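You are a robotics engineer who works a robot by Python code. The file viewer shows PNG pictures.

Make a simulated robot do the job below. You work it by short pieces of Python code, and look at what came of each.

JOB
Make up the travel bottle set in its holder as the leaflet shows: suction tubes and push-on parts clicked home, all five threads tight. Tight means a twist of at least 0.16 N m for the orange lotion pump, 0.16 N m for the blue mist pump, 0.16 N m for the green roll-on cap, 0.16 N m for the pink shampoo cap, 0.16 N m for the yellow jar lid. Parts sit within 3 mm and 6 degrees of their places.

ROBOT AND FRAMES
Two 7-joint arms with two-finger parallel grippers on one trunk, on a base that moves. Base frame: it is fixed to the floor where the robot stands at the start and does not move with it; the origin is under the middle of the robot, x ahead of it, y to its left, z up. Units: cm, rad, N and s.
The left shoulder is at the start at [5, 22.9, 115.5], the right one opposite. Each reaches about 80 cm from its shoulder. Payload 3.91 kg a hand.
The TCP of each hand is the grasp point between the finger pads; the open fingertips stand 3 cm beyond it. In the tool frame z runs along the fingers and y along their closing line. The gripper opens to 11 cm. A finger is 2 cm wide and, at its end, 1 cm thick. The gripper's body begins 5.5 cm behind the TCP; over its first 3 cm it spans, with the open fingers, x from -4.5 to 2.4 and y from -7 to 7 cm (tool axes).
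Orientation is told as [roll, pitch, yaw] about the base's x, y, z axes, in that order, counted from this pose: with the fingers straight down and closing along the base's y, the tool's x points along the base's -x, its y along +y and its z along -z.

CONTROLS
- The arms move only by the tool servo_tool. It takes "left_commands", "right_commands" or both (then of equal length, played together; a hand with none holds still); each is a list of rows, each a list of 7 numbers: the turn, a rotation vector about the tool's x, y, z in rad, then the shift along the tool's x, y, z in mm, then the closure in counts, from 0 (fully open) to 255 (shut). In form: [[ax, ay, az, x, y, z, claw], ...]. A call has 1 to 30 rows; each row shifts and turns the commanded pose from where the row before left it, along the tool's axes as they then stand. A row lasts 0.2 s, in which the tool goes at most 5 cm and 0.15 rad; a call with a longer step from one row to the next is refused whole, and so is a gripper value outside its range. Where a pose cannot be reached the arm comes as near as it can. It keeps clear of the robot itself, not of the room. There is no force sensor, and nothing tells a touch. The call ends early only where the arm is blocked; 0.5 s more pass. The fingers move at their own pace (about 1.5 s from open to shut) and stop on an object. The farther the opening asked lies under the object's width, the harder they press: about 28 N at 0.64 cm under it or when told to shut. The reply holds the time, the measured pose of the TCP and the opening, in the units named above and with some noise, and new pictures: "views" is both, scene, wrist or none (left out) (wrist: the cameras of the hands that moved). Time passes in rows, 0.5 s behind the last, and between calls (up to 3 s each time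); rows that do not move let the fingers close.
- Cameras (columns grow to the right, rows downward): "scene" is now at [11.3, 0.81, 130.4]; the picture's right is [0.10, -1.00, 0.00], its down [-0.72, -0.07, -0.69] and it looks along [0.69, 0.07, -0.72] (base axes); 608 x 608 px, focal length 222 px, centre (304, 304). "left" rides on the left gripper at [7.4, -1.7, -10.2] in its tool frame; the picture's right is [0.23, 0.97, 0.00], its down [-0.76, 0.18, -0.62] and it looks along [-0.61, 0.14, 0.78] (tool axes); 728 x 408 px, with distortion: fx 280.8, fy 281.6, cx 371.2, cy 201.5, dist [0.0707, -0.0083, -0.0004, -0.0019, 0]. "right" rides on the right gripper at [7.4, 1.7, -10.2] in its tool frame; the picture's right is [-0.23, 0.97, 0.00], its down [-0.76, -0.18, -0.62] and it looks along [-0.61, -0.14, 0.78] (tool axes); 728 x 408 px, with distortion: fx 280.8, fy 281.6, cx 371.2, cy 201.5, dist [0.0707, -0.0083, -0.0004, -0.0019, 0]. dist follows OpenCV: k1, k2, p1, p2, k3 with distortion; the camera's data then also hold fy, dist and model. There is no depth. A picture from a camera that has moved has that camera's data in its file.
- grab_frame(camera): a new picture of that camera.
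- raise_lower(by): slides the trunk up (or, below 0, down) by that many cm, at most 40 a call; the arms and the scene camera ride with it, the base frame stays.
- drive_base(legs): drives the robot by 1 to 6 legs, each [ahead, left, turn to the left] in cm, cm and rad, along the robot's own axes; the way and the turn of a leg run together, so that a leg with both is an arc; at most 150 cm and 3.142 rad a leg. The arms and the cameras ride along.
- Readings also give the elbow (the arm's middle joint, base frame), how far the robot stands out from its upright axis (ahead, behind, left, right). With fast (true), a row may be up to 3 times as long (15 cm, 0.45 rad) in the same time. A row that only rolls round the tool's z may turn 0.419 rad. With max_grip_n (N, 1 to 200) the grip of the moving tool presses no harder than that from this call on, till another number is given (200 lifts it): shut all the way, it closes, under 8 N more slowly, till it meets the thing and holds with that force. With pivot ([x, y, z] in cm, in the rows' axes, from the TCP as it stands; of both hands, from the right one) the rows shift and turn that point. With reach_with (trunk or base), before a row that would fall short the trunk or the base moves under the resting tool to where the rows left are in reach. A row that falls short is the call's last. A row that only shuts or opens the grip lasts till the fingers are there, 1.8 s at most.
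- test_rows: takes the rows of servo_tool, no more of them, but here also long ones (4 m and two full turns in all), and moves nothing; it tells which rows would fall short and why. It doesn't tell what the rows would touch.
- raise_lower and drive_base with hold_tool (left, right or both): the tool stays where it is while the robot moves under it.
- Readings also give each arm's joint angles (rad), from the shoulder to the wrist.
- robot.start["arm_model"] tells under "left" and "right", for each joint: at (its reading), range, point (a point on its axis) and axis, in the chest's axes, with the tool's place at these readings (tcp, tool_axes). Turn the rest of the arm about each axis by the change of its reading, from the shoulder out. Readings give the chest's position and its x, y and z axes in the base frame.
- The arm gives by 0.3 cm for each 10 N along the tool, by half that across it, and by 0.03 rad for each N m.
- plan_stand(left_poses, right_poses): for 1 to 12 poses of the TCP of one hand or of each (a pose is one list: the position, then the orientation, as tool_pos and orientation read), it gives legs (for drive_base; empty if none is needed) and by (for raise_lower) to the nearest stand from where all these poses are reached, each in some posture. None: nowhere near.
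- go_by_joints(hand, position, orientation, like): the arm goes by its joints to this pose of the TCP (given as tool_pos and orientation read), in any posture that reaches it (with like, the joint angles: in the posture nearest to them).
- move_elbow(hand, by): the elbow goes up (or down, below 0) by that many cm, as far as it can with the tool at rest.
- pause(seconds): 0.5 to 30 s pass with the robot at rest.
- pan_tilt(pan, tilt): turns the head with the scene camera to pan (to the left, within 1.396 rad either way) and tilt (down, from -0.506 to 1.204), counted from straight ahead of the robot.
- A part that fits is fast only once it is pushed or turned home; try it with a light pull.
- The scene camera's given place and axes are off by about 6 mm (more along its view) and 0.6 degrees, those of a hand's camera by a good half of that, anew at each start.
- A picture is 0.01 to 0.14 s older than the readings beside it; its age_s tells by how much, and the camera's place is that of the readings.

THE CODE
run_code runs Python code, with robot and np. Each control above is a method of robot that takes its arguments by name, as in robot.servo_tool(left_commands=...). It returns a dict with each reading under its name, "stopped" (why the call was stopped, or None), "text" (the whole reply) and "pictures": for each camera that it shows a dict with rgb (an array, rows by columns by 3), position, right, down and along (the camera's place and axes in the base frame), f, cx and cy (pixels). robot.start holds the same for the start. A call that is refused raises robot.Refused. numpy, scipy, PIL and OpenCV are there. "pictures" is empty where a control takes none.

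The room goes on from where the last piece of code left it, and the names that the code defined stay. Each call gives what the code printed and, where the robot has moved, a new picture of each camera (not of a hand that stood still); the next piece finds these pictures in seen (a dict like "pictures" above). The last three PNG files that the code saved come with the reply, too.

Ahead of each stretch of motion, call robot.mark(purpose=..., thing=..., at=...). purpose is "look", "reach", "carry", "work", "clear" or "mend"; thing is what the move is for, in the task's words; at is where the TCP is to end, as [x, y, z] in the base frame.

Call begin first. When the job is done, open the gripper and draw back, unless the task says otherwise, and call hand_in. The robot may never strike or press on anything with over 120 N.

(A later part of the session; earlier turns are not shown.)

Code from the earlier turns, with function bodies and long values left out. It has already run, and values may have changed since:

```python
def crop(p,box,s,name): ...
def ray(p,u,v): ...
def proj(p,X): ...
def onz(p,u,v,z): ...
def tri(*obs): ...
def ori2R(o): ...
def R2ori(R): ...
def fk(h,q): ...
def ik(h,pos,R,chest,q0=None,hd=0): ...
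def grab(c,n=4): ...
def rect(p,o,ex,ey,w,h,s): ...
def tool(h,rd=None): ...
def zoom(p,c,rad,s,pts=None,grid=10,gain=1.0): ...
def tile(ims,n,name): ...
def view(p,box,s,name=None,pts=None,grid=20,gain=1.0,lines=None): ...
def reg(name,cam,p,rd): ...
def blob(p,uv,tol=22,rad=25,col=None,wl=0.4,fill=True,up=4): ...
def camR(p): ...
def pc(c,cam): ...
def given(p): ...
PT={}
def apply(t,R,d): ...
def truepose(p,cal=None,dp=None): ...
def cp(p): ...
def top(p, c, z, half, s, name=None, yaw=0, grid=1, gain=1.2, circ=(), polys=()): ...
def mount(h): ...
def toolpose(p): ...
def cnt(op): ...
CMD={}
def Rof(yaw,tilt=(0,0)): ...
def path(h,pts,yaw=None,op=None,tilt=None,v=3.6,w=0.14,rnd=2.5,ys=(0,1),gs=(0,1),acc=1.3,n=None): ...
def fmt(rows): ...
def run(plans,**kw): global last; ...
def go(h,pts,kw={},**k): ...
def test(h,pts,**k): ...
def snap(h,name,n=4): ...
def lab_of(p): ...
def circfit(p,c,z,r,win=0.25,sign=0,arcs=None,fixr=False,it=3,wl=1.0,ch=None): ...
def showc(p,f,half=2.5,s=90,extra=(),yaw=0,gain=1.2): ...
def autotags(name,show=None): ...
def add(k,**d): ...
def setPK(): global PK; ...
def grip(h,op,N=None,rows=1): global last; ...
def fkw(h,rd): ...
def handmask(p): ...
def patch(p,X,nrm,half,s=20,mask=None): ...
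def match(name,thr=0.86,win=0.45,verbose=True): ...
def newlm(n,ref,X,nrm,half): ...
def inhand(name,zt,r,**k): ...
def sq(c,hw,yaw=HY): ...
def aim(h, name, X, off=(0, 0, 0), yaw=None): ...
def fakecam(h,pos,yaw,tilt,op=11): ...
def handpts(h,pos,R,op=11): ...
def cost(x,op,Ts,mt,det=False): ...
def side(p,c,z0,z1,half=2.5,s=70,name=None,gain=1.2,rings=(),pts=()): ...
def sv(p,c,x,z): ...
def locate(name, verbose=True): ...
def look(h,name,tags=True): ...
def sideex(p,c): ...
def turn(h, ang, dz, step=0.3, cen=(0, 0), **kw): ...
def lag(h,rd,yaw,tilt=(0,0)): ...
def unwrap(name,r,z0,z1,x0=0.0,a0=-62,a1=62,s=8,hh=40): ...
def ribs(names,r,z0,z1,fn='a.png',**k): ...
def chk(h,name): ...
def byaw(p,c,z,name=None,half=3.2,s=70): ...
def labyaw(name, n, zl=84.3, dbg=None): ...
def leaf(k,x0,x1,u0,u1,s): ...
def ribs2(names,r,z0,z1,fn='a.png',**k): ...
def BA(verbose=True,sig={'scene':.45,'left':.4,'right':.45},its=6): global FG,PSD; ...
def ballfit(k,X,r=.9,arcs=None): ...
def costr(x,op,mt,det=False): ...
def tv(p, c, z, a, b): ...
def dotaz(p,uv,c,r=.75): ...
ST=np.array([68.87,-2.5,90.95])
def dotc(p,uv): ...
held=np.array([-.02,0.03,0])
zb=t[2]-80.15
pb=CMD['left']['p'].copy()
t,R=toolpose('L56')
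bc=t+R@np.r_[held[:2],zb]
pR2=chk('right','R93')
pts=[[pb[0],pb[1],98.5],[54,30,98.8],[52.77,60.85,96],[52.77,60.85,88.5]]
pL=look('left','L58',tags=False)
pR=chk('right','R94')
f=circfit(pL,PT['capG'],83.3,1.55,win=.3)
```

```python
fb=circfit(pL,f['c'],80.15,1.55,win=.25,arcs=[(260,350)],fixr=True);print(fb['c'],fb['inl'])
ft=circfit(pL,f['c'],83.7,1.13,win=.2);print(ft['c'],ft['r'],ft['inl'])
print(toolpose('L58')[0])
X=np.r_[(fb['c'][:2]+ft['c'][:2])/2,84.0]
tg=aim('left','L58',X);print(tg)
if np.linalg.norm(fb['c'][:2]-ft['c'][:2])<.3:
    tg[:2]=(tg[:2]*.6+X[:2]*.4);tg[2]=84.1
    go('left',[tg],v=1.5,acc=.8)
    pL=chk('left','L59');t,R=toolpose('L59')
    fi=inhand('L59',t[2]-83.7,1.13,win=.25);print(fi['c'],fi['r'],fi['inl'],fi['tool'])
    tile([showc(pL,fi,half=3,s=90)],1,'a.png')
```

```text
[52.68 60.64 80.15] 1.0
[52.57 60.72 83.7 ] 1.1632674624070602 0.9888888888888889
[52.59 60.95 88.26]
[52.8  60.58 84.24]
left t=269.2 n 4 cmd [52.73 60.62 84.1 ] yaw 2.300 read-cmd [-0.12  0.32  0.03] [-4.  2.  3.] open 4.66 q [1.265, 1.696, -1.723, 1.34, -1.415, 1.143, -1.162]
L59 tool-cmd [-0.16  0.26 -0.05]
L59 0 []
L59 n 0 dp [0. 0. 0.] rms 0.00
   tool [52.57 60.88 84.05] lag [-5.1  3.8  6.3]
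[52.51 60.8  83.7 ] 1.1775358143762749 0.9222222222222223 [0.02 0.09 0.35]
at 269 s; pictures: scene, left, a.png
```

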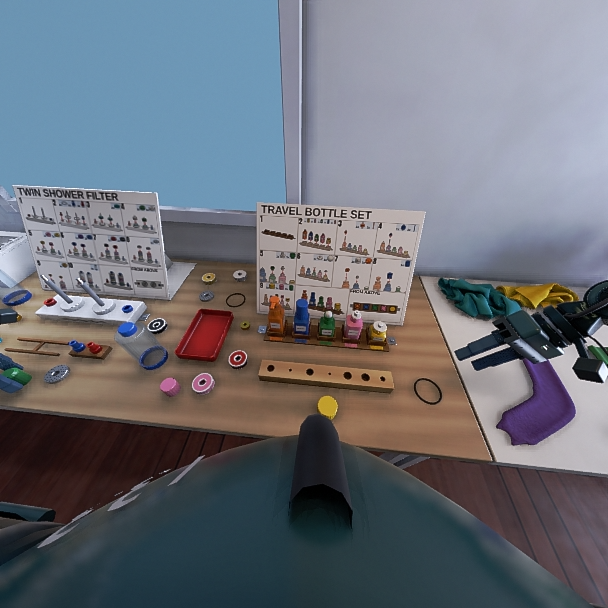

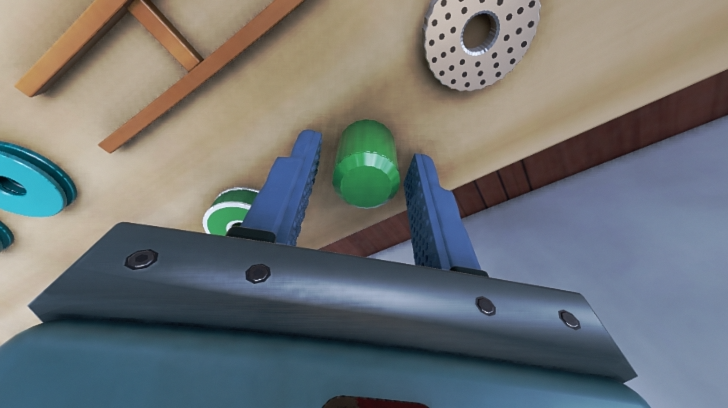

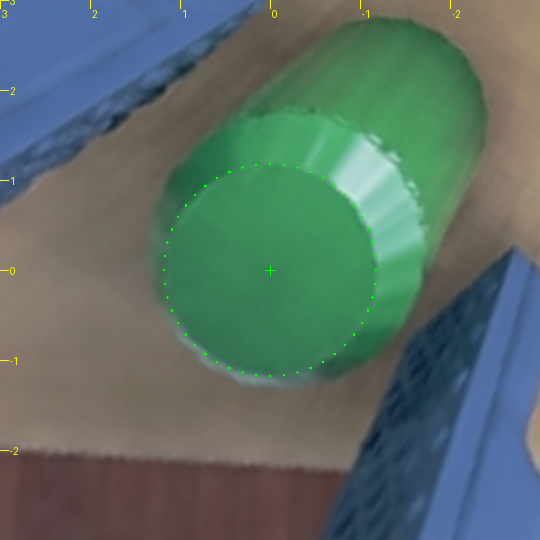

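```python
grip('left',0,N=25)
pL=chk('left','L60');t,R=toolpose('L60')
fi=inhand('L60',t[2]-83.7,1.17,win=.2);print(fi['c'],fi['r'],fi['inl'],fi['tool'])
fb=circfit(pL,fi['c'],80.15,1.55,win=.25,arcs=[(265,345)],fixr=True);print(fb['c'],fb['inl'],R.T@(fb['c']-t))
zb=t[2]-80.15;held=np.array([.06,0.02,0]);nG=PT['nG']
q=ik('left',np.r_[nG[:2],91],Rof(4.7),(20.65,-3.28,115.3),hd=-.0675,q0=np.array([1.5,.3,-1.55,1.5,-1.6,1.55,2.8]));print(q)
print(robot.start['arm_model']['left'] if 0 else '')
tg=np.r_[nG[:2],94.1]-Rof(4.7)@held
pts=[[52.7,60.6,96],[54,30,98.8],[tg[0],tg[1],98.8],tg]
test('left',pts,yaw=4.7,ys=(.06,.93))
```

```text
left grip t=270.2 open 3.04 read-cmd [-0.06  0.17  0.02] None
L60 tool-cmd [-0.11  0.23 -0.04]
L60 0 []
L60 n 0 dp [0. 0. 0.] rms 0.00
   tool [52.62 60.85 84.06] lag [-4.7  4.1  5.4]
[52.67 60.73 83.7 ] 1.1682670558591408 0.9444444444444444 [0.12 0.04 0.36]
[52.79 60.64 80.15] 1.0 [ 0.27 -0.01  3.91]
(array([ 1.47,  0.13, -1.6 ,  1.34, -1.66,  1.51,  2.84]), np.float64(4.269464562445638e-05))

27 every row is in reach
at 270 s; pictures: scene, left
```

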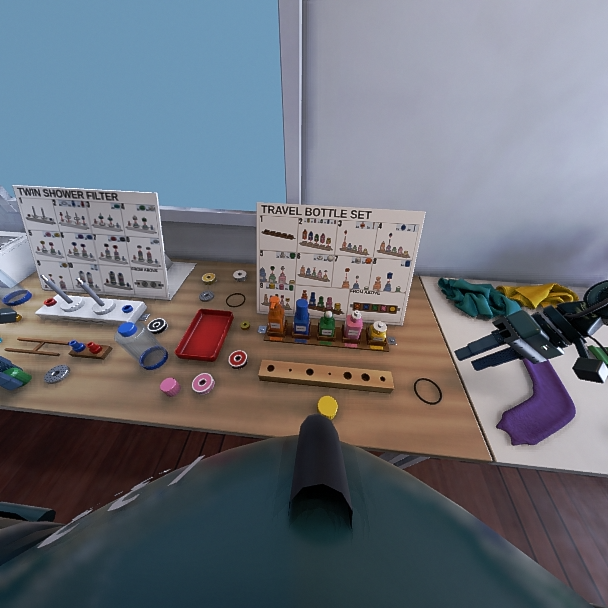

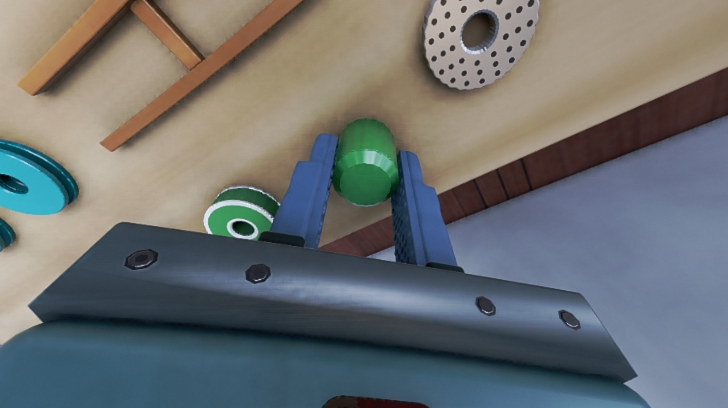

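```python
held=np.array([.16,0.02,0])
tg=np.r_[nG[:2],94.1]-Rof(4.7)@held+np.array([0,-.12,0])
pts=[[52.7,60.6,96],[54,30,98.8],[tg[0],tg[1],98.8],tg]
robot.mark(purpose='carry',thing='green roll-on cap',at=[float(tg[0]),float(tg[1]),91.0])
go('left',pts,yaw=4.7,ys=(.06,.93))
pL=look('left','L61');pR=chk('right','R95');t,R=toolpose('L61');bc=t+R@np.r_[held[:2],zb];print(t,bc)
tile([side(pL,bc,82.5,92.5,half=2.5,s=75,rings=[(1.57,bc[2],bc),(1.2,87.6,bc)]),side(pR,nG,84.5,93.5,half=2.5,s=85,gain=1.1,rings=[(1.57,bc[2],bc)])],2,'a.png')
```

```text
left t=276.1 n 27 cmd [68.4  -9.34 94.1 ] yaw 4.700 read-cmd [ 0.08 -0.1   0.03] [-0. -2.  2.] open 3.02 q [1.464, 0.117, -1.485, 1.337, -1.693, 1.616, 2.841]
L61 tool-cmd [ 0.07 -0.06  0.01]
L61 []
L61 4 []
L61 n 4 dp [0.02 0.1  0.02] rms 0.07
R95 tool-cmd [-0.28  0.14  0.51]
R95 6 []
R95 n 6 dp [0.   0.   0.02] rms 0.06
   tool [ 56.72 -38.35  91.53] lag [596.4  -4.6 -13. ]
[68.5  -9.3  94.12] [68.53 -9.14 90.21]
at 276 s; pictures: scene, left, a.png
```

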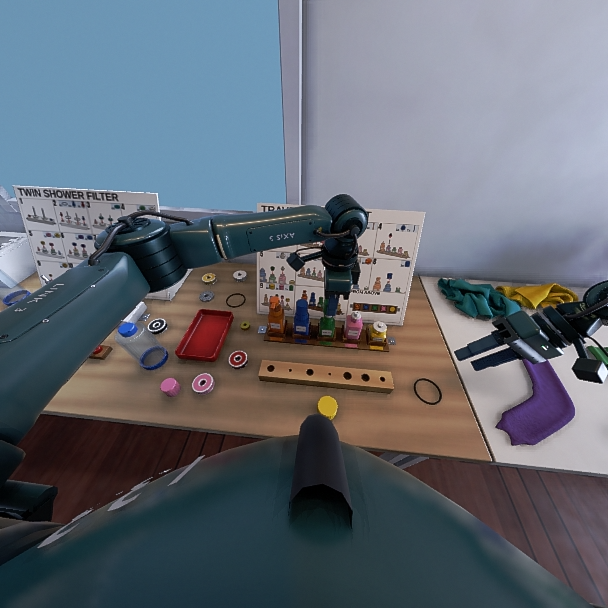

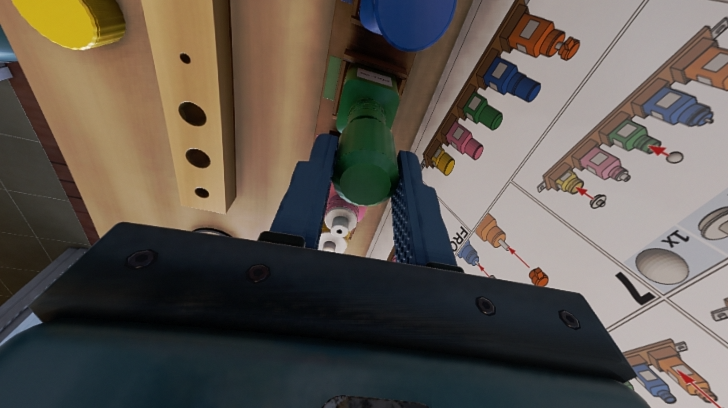

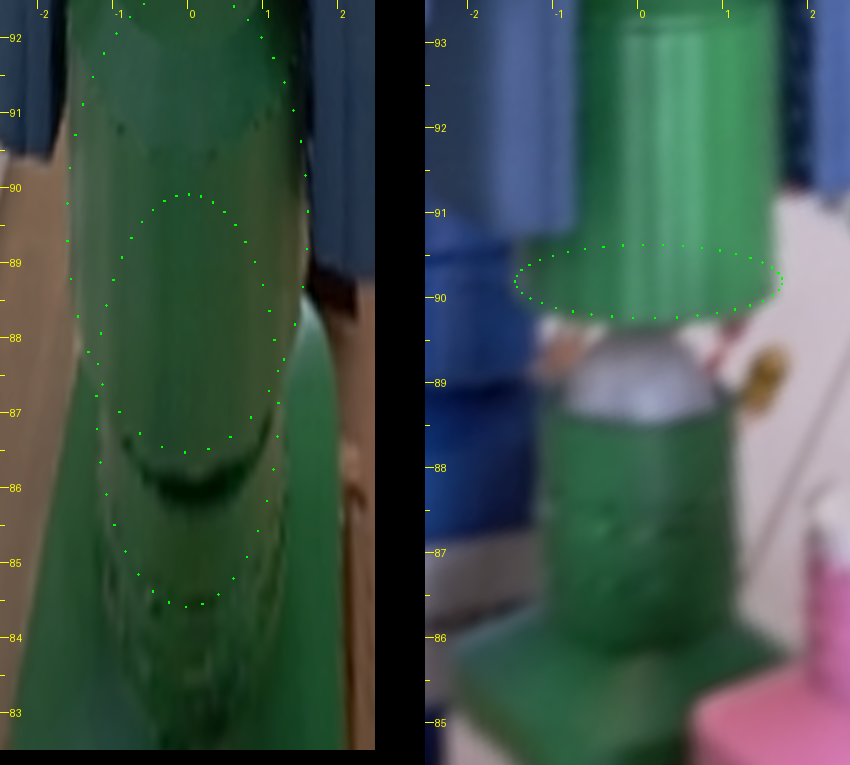

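```python
pb=CMD['left']['p']+np.array([-.07,.05,0])
go('left',[[pb[0],pb[1],93.6],[pb[0],pb[1],91.3]],v=.7,acc=.5,rnd=.1)
pL=chk('left','L62');pR=chk('right','R96');t,R=toolpose('L62');bc=t+R@np.r_[held[:2],zb];print(t,bc)
tile([side(pL,bc,81.5,91.5,half=2.5,s=75),side(pR,nG,84,93,half=2.5,s=85,gain=1.2,rings=[(1.57,bc[2],bc)])],2,'a.png')
```

```text
left t=277.5 n 6 cmd [68.33 -9.29 91.3 ] yaw 4.700 read-cmd [0.13 0.23 0.07] [-0. -2.  2.] open 3.02 q [1.421, 0.124, -1.515, 1.344, -1.726, 1.573, 2.841]
L62 tool-cmd [0.01 0.21 0.09]
L62 4 []
L62 n 4 dp [-0.02  0.01 -0.01] rms 0.07
   tool [68.32 -9.08 91.38] lag [ 0.4 -2.1 -0.4]
R96 tool-cmd [-0.28  0.14  0.51]
R96 7 []
R96 n 7 dp [-0.    0.01  0.02] rms 0.07
   tool [ 56.72 -38.35  91.53] lag [596.4  -4.6 -13. ]
[68.32 -9.08 91.38] [68.36 -8.92 87.47]
at 278 s; pictures: scene, left, a.png
```

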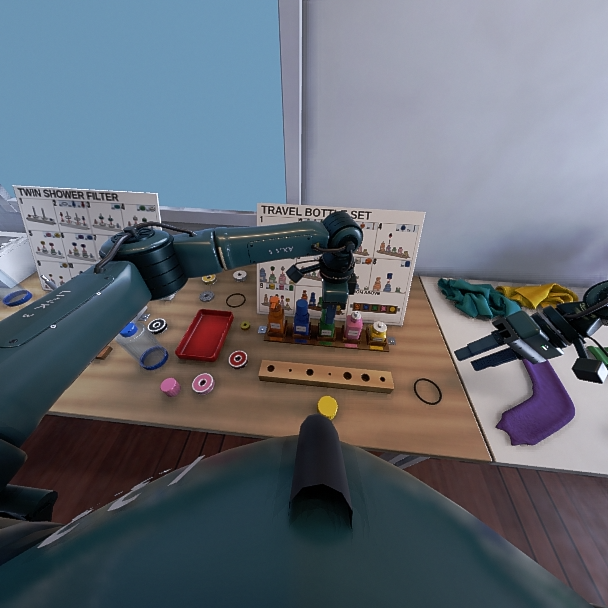

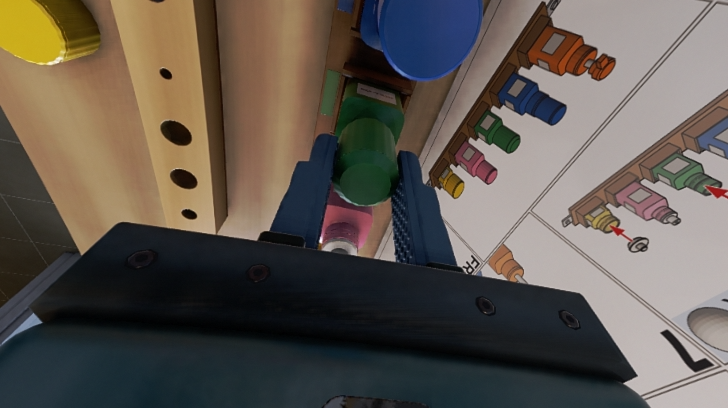

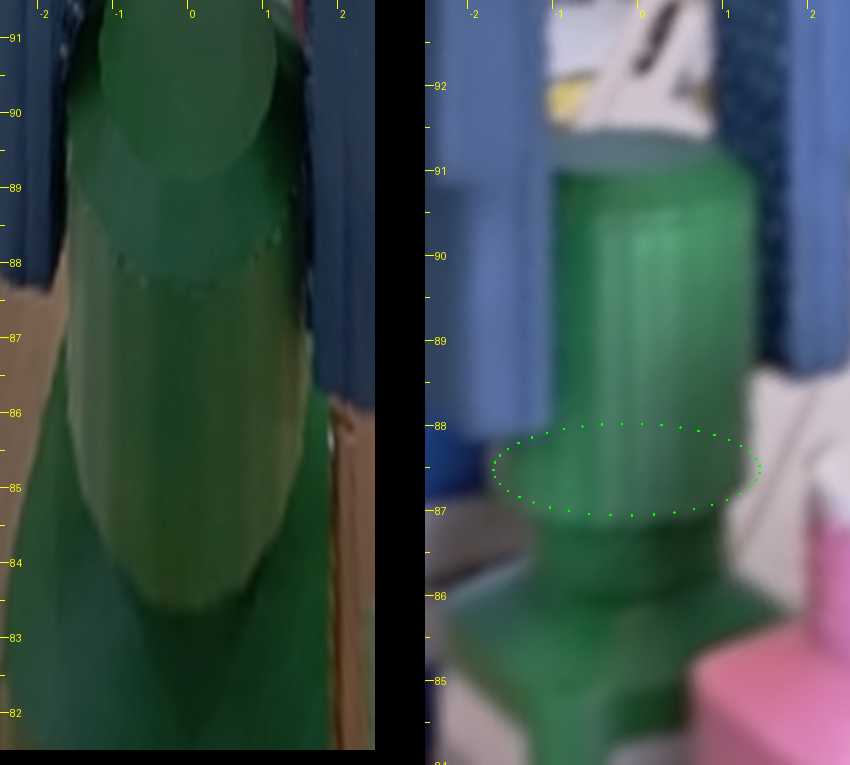

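```python
pb=CMD['left']['p']+np.array([.08,-.06,0])
go('left',[[pb[0],pb[1],90.45]],v=.3,acc=.3)
pL=chk('left','L63');pR=chk('right','R97');t,R=toolpose('L63');bc=t+R@np.r_[held[:2],zb];print(t,bc)
tile([side(pL,bc,81.5,91.5,half=2.5,s=75),side(pR,nG,84,93,half=2.5,s=85,gain=1.2,rings=[(1.57,bc[2],bc)])],2,'a.png')
```

```text
left t=278.5 n 3 cmd [68.41 -9.35 90.45] yaw 4.700 read-cmd [0.05 0.05 0.58] [ 2. -1.  0.] open 3.02 q [1.415, 0.113, -1.52, 1.326, -1.731, 1.567, 2.836]
L63 tool-cmd [-0.01  0.08  0.54]
L63 4 []
L63 n 4 dp [-0.    0.02 -0.  ] rms 0.09
   tool [68.4  -9.25 90.98] lag [ 2.5 -1.5  0.7]
R97 tool-cmd [-0.29  0.18  0.54]
R97 5 []
R97 n 5 dp [-0.01 -0.   -0.02] rms 0.10
   tool [ 56.7  -38.33  91.52] lag [596.4  -5.2 -11.1]
[68.4  -9.25 90.98] [68.43 -9.08 87.07]
at 279 s; pictures: scene, left, a.png
```

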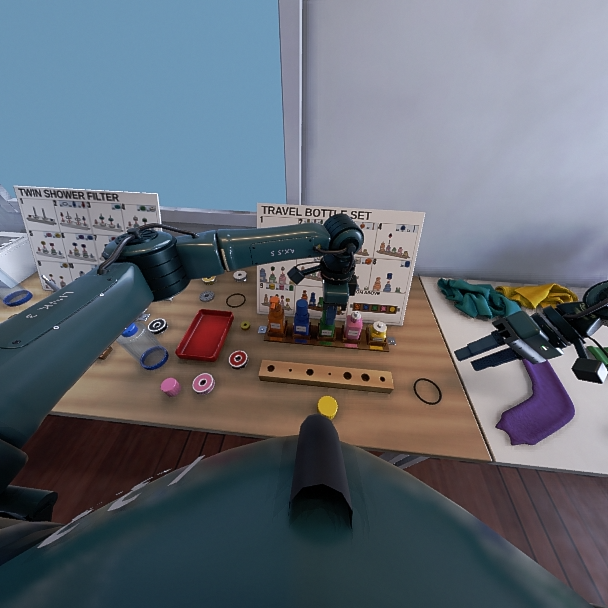

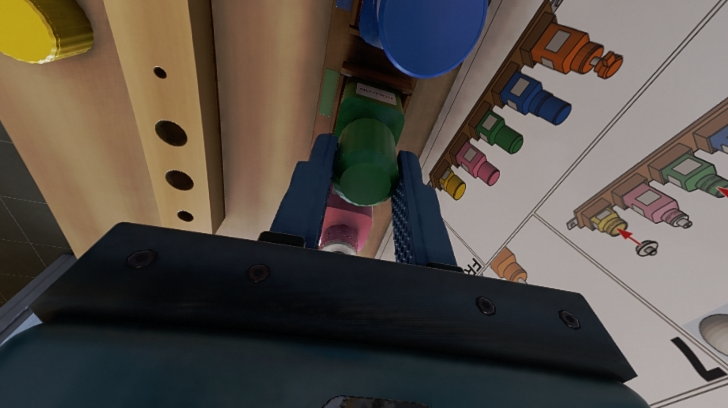

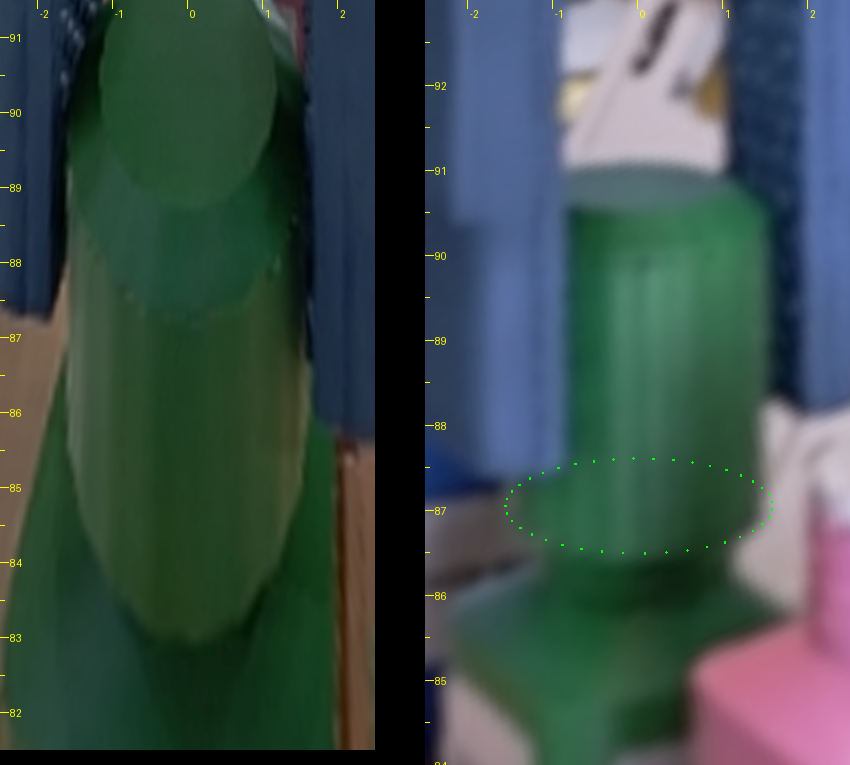

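```python
robot.mark(purpose='work',thing='green roll-on cap',at=[float(pb[0]),float(pb[1]),90.4])
try:
    turn('left',5.7,0.0,cen=held[:2])
except robot.Refused as e:
    print('refused',e)
pL=look('left','L64');pR=chk('right','R98');t,R=toolpose('L64');bc=t+R@np.r_[held[:2],zb];print(t,bc)
dbg=[];print(labyaw('L64','G',zl=83.3,dbg=dbg))
tile([side(pL,bc,81.5,91.5,half=2.5,s=75),side(pR,nG,84,93,half=2.5,s=85,gain=1.2,rings=[(1.57,bc[2],bc)])]+dbg,3,'a.png')
```

```text
left t=282.9 n 20 cmd [68.5  -9.34 90.45] yaw -1.000 read-cmd [ 0.02 -0.05  0.42] [ 4. -3.  6.] open 3.02 q [1.504, 0.11, -1.655, 1.319, -1.614, 1.47, -2.855]
L64 tool-cmd [ 0.02 -0.02  0.33]
L64 [('tagY', [-0.9, -0.1])]
L64 8 []
L64 n 9 dp [ 0.    0.04 -0.03] rms 0.17
R98 tool-cmd [-0.27  0.16  0.53]
R98 8 []
R98 n 8 dp [-0.01  0.   -0.02] rms 0.07
   tool [ 56.72 -38.34  91.51] lag [596.4  -4.6 -13. ]
[68.54 -9.31 90.75] [68.47 -9.15 86.84]
[-3.9 -2. ]
at 283 s; pictures: scene, left, a.png
```

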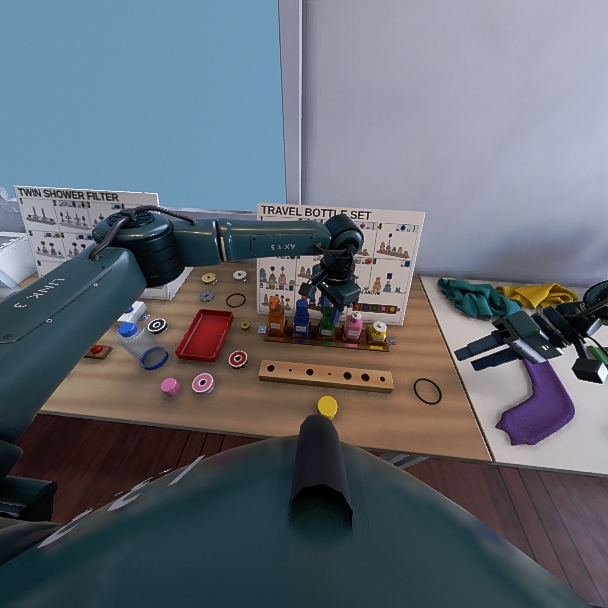

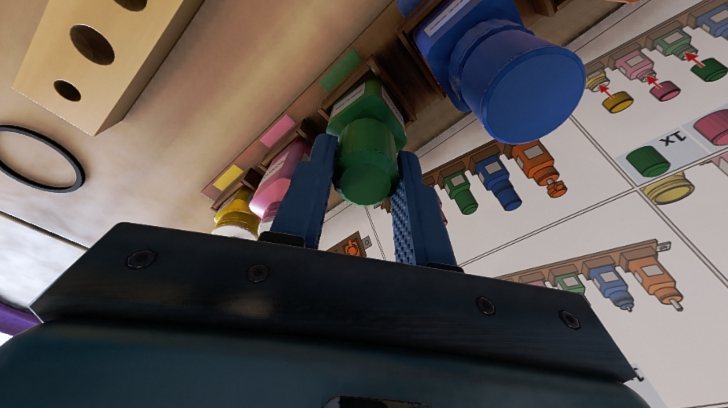

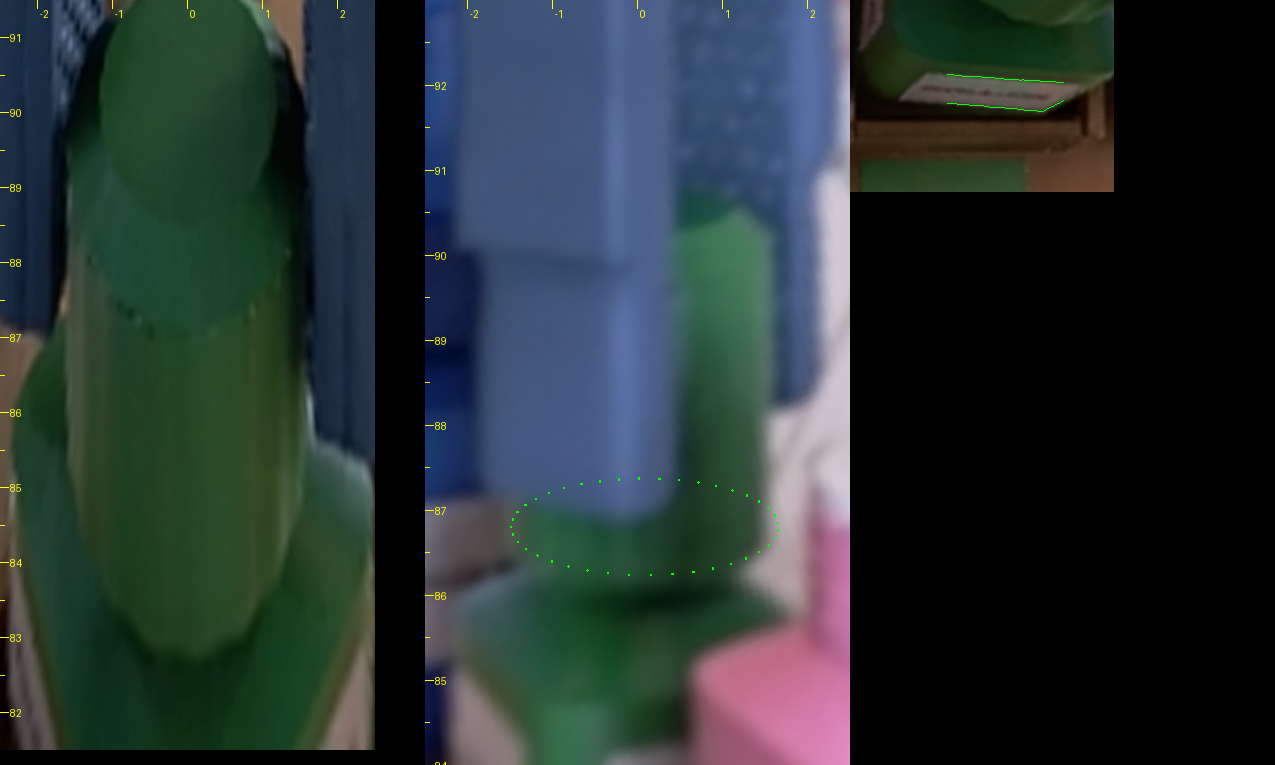

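```python
grip('left',4.1)
turn('left',-5.7,0.0,step=.41,cen=held[:2])
grip('left',0,N=25)
pL=chk('left','L65');pR0=chk('right','R99')
turn('left',3.1,0.14,cen=held[:2])
pL=chk('left','L66');pR=chk('right','R100')
tile([side(pR0,nG,80,92,half=3.2,s=62,gain=1.3),side(pR,nG,80,92,half=3.2,s=62,gain=1.3)],2,'a.png')
ribs2(['L65','L66'],1.58,1.0,3.3,fn='b.png',x0=.16)
```

```text
left grip t=283.4 open 4.14 read-cmd [ 0.08 -0.09 -0.08] None
left t=286.8 n 15 cmd [68.41 -9.35 90.45] yaw 4.700 read-cmd [0.15 0.1  0.05] [-3. -4.  4.] open 4.14 q [1.403, 0.115, -1.515, 1.325, -1.744, 1.56, 2.836]
left grip t=287.6 open 3.02 read-cmd [0.12 0.09 0.05] None
L65 tool-cmd [0.08 0.06 0.01]
L65 4 []
L65 n 4 dp [-0.01 -0.05  0.02] rms 0.07
   tool [68.49 -9.35 90.48] lag [-2.1 -4.1 -3. ]
R99 tool-cmd [-0.33  0.05  0.52]
R99 6 []
R99 n 6 dp [-0.02  0.03  0.04] rms 0.15
   tool [ 56.65 -38.42  91.56] lag [596.4  -4.6 -13. ]
left t=290.4 n 12 cmd [68.45 -9.03 90.31] yaw 1.600 read-cmd [-0.03  0.25  0.1 ] [-1.  5.  4.] open 3.02 q [1.468, 0.129, -1.613, 1.332, -1.651, 1.494, -0.26]
L66 tool-cmd [-0.02  0.19  0.1 ]
L66 5 []
L66 n 5 dp [ 0.04 -0.    0.02] rms 0.12
   tool [68.47 -8.85 90.43] lag [-0.7  5.9  6.2]
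R100 tool-cmd [-0.33  0.06  0.53]
R100 7 []
R100 n 7 dp [-0.02  0.03  0.04] rms 0.07
   tool [ 56.66 -38.41  91.57] lag [596.4  -4.6 -13. ]
at 290 s; pictures: scene, left, a.png, b.png
```

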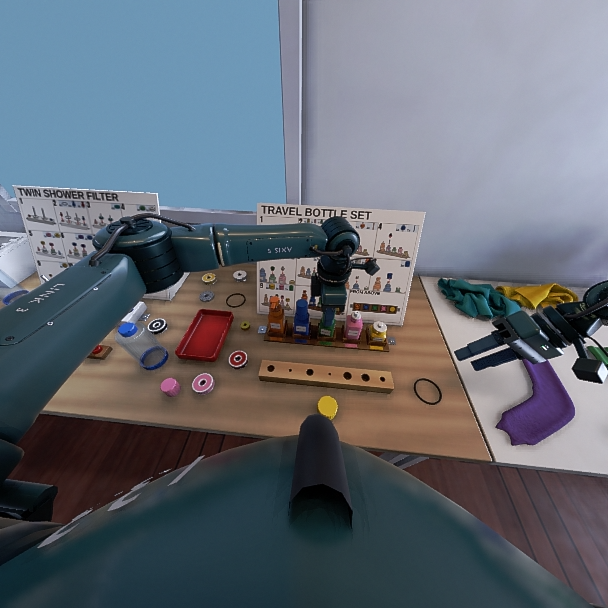

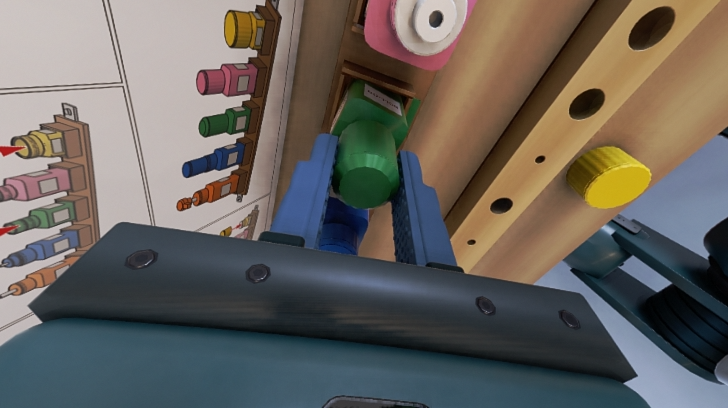

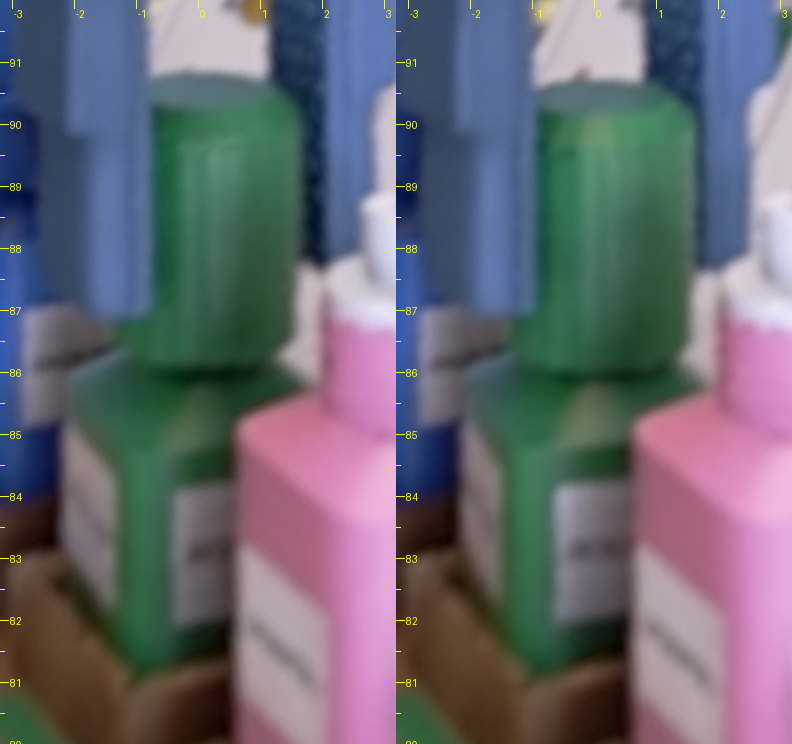

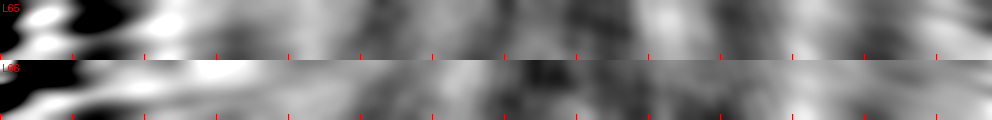

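```python
dbg=[];print(labyaw('L66','G',zl=83.3,dbg=dbg))
turn('left',.13,0.0,step=.1,cen=held[:2])
pL=chk('left','L67')
print(labyaw('L67','G',zl=83.3,dbg=dbg))
tile([view(cp(n),(325,110,410,215),6,gain=1.4) for n in ['L66','L67']],2,'a.png')
ribs2(['L66','L67'],1.58,1.0,3.3,fn='b.png',x0=.16)
```

```text
[-10.3  -9. ]
left t=291.3 n 3 cmd [68.47 -9.03 90.31] yaw 1.470 read-cmd [0.14 0.05 0.16] [ 5.  2. -1.] open 3.02 q [1.473, 0.126, -1.618, 1.332, -1.651, 1.496, -0.391]
L67 tool-cmd [0.09 0.1  0.03]
L67 2 []
L67 n 2 dp [-0.03  0.09  0.07] rms 0.20
   tool [68.52 -8.84 90.41] lag [5.5 1.8 1.7]
[-10.   -9.3]
at 291 s; pictures: scene, left, a.png, b.png
```

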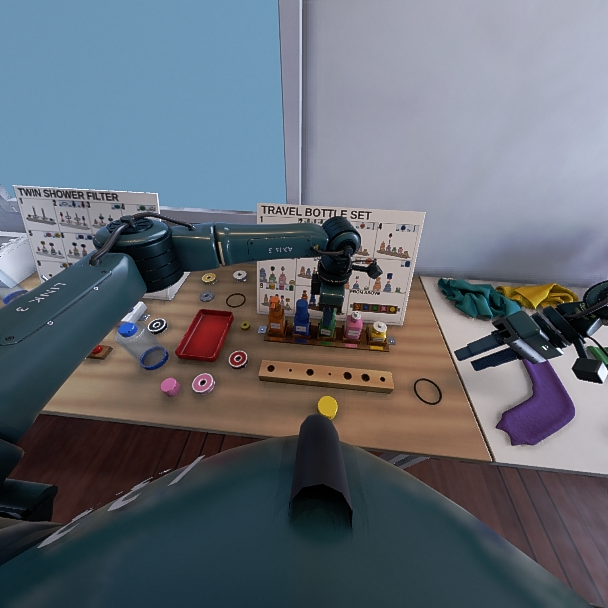

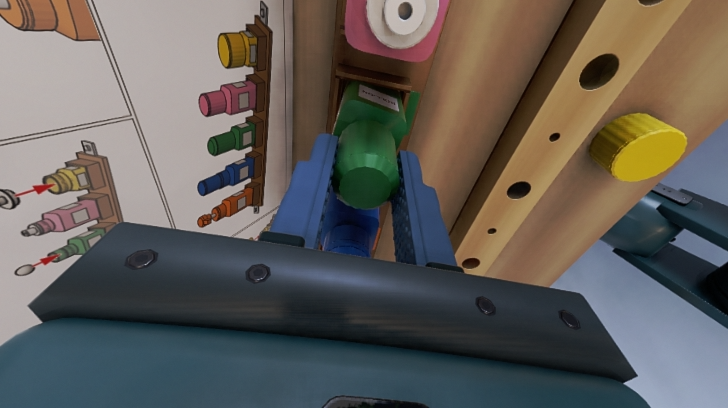

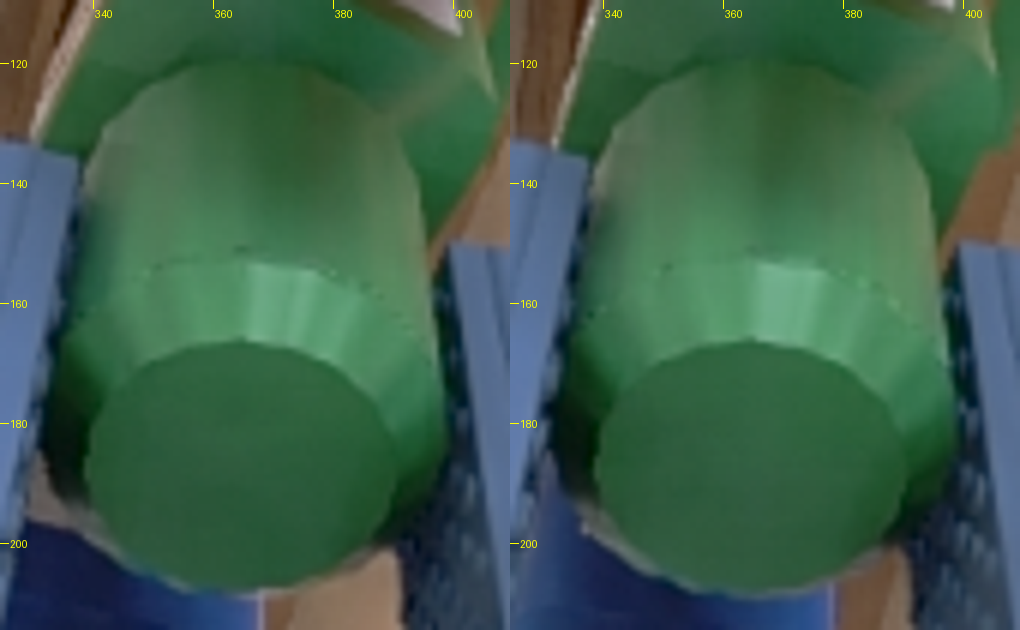

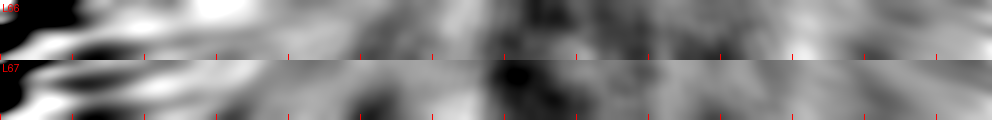

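```python
turn('left',2.3,0.12,cen=held[:2])
pL=chk('left','L68');print(labyaw('L68','G',zl=83.3))
turn('left',.13,0.0,step=.1,cen=held[:2])
pL=chk('left','L69');pR=chk('right','R101')
tile([view(cp(n),(325,110,410,215),6,gain=1.6) for n in ['L67','L68','L69']],3,'a.png')
side(pR,nG,80,92,half=3.2,s=62,gain=1.3).save('b.png')
```

```text
left t=293.6 n 9 cmd [68.53 -9.32 90.19] yaw -0.830 read-cmd [0.06 0.05 0.15] [-7. -5. -4.] open 3.02 q [1.496, 0.119, -1.655, 1.326, -1.623, 1.456, -2.695]
L68 tool-cmd [0.04 0.05 0.04]
L68 8 []
L68 n 8 dp [0.03 0.05 0.07] rms 0.13
   tool [68.6  -9.21 90.3 ] lag [-5.6 -4.3 -3.9]
[-9.5 -9.6]
left t=294.4 n 3 cmd [68.51 -9.33 90.19] yaw -0.960 read-cmd [0.04 0.05 0.14] [-7. -5.  2.] open 3.02 q [1.497, 0.12, -1.656, 1.33, -1.623, 1.454, -2.815]
L69 tool-cmd [0.03 0.05 0.09]
L69 8 []
L69 n 8 dp [-0.03  0.08  0.03] rms 0.49
   tool [68.51 -9.2  90.31] lag [-6.9 -5.4  3.1]
R101 tool-cmd [-0.3   0.03  0.51]
R101 9 []
R101 n 9 dp [-0.02  0.03  0.05] rms 0.07
   tool [ 56.68 -38.43  91.56] lag [596.4  -4.6 -13. ]
at 294 s; pictures: scene, left, a.png, b.png
```

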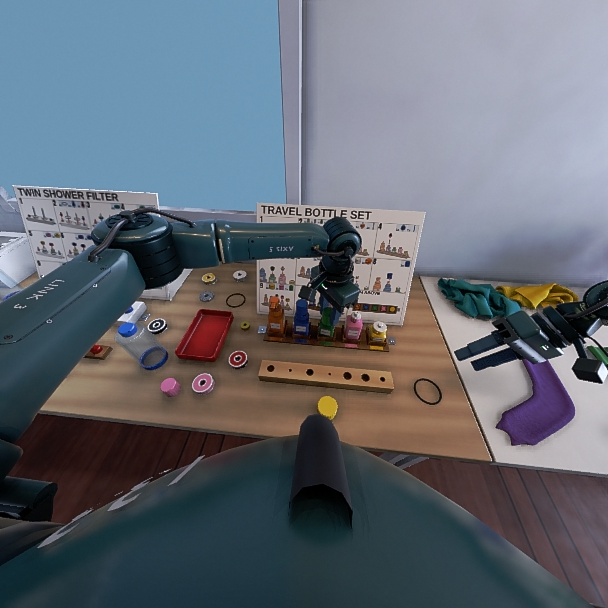

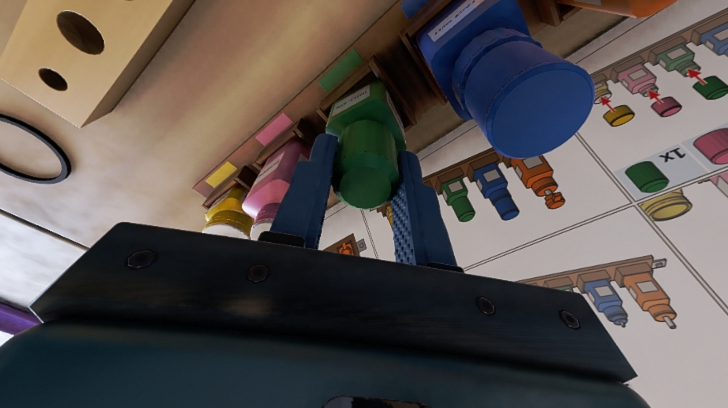

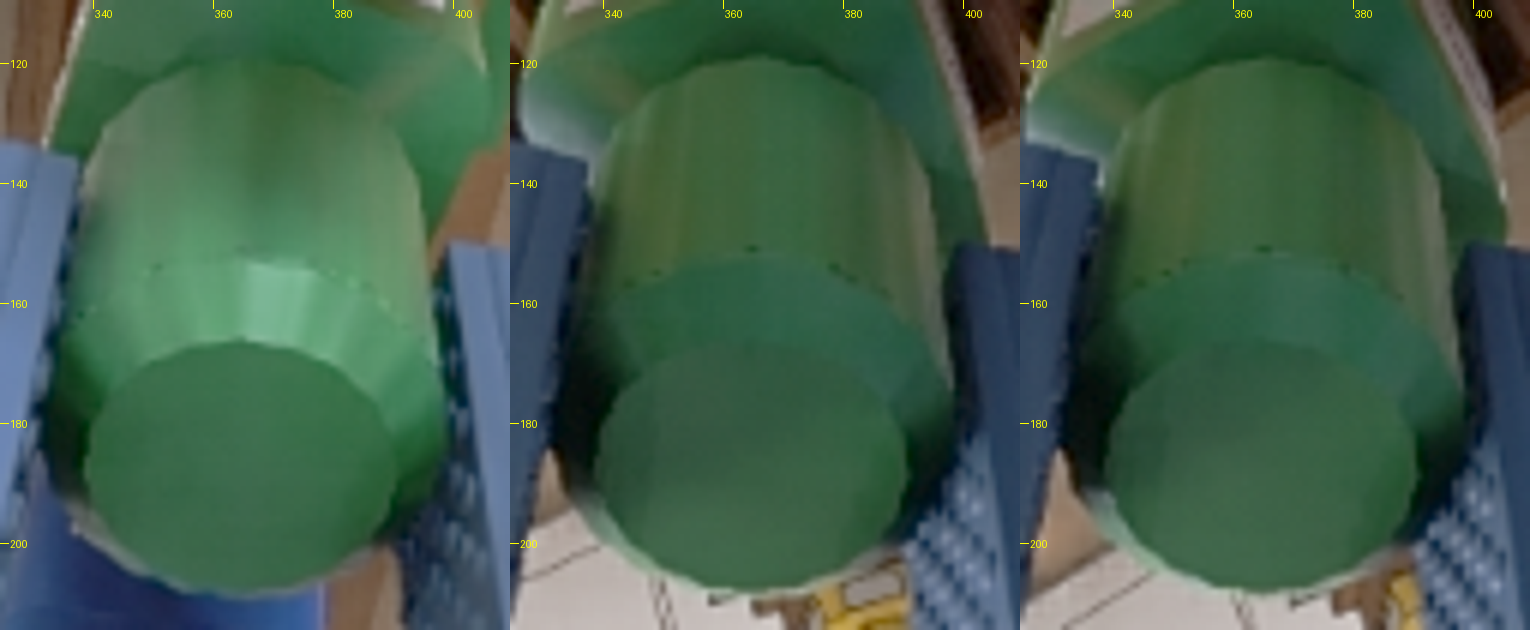

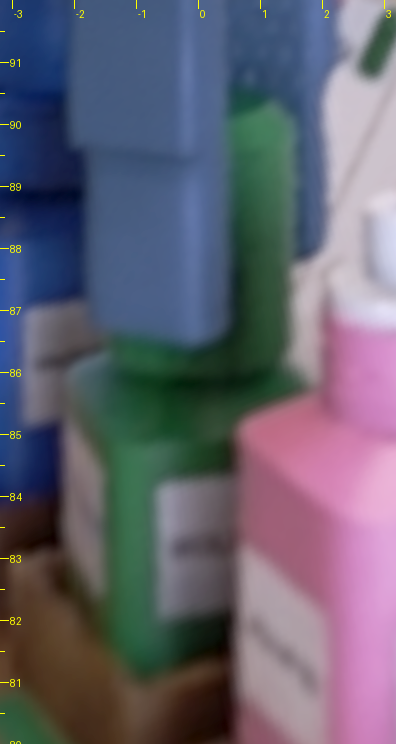

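```python
grip('left',4.1)
turn('left',-2.7,0.0,step=.41,cen=held[:2])
grip('left',0,N=25)
pL=chk('left','L70')
turn('left',1.6,0.06,cen=held[:2])
pL=chk('left','L71');print(labyaw('L71','G',zl=83.3))
tile([view(cp(n),(325,110,410,215),6,gain=1.6) for n in ['L70','L71']],3,'a.png')
```

```text
left grip t=295.1 open 4.1 read-cmd [-0.06  0.24  0.17] None
left t=297.3 n 8 cmd [68.43 -9.03 90.19] yaw 1.740 read-cmd [0.17 0.12 0.1 ] [ 4. -0. -0.] open 4.1 q [1.464, 0.124, -1.611, 1.328, -1.663, 1.496, -0.124]
left grip t=298.2 open 3.01 read-cmd [0.15 0.11 0.09] None
L70 tool-cmd [0.1  0.07 0.05]
L70 6 []
L70 n 6 dp [-0.01  0.01  0.02] rms 0.14
   tool [68.52 -8.96 90.26] lag [3.6 1.  4.5]
left t=300.0 n 7 cmd [68.59 -9.19 90.13] yaw 0.140 read-cmd [0.13 0.02 0.13] [-1. -1. 15.] open 2.99 q [1.484, 0.119, -1.641, 1.318, -1.634, 1.471, -1.714]
L71 tool-cmd [0.14 0.11 0.11]
L71 2 []
L71 n 2 dp [-0.02  0.03 -0.03] rms 0.12
   tool [68.71 -9.05 90.2 ] lag [-0.5  0.2 15.1]
[-10.6 -10.3]
at 300 s; pictures: scene, left, a.png
```

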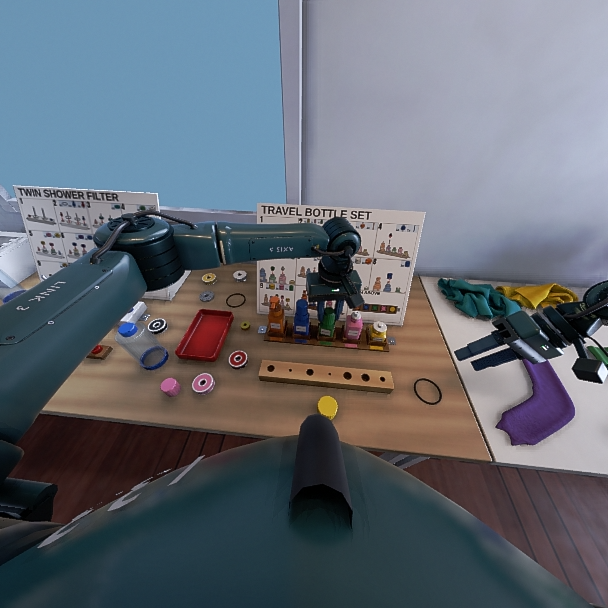

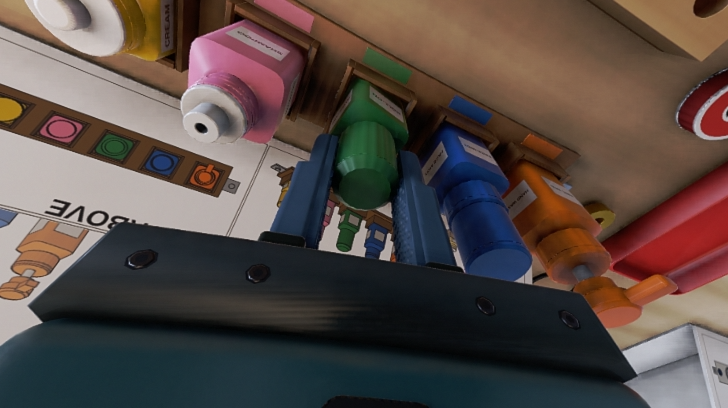

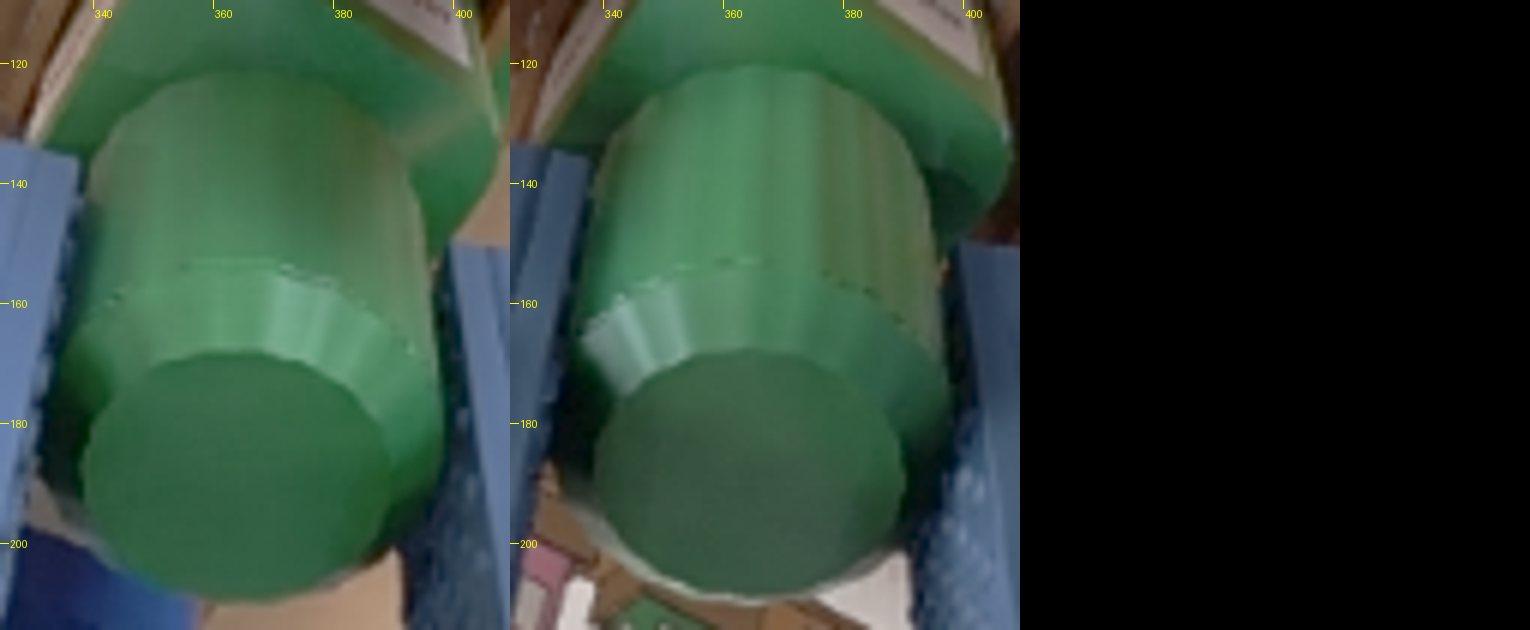

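```python
turn('left',.14,0.0,step=.1,cen=held[:2])
pL=chk('left','L72');print(labyaw('L72','G',zl=83.3))
tile([view(cp(n),(325,110,410,215),7,gain=1.6) for n in ['L71','L72']],2,'a.png')
ribs2(['L71','L72'],1.58,1.0,3.3,fn='b.png',x0=.1)
```

```text
left t=301.0 n 3 cmd [68.59 -9.21 90.13] yaw 0.000 read-cmd [0.11 0.12 0.05] [ 4.  3. 13.] open 3.04 q [1.487, 0.112, -1.644, 1.309, -1.63, 1.475, -1.857]
L72 tool-cmd [0.1  0.11 0.05]
L72 2 []
L72 n 2 dp [0.04 0.   0.02] rms 0.09
   tool [68.74 -9.1  90.2 ] lag [ 5.1  1.6 14.2]
[-10.9 -10.3]
at 301 s; pictures: scene, left, a.png, b.png
```

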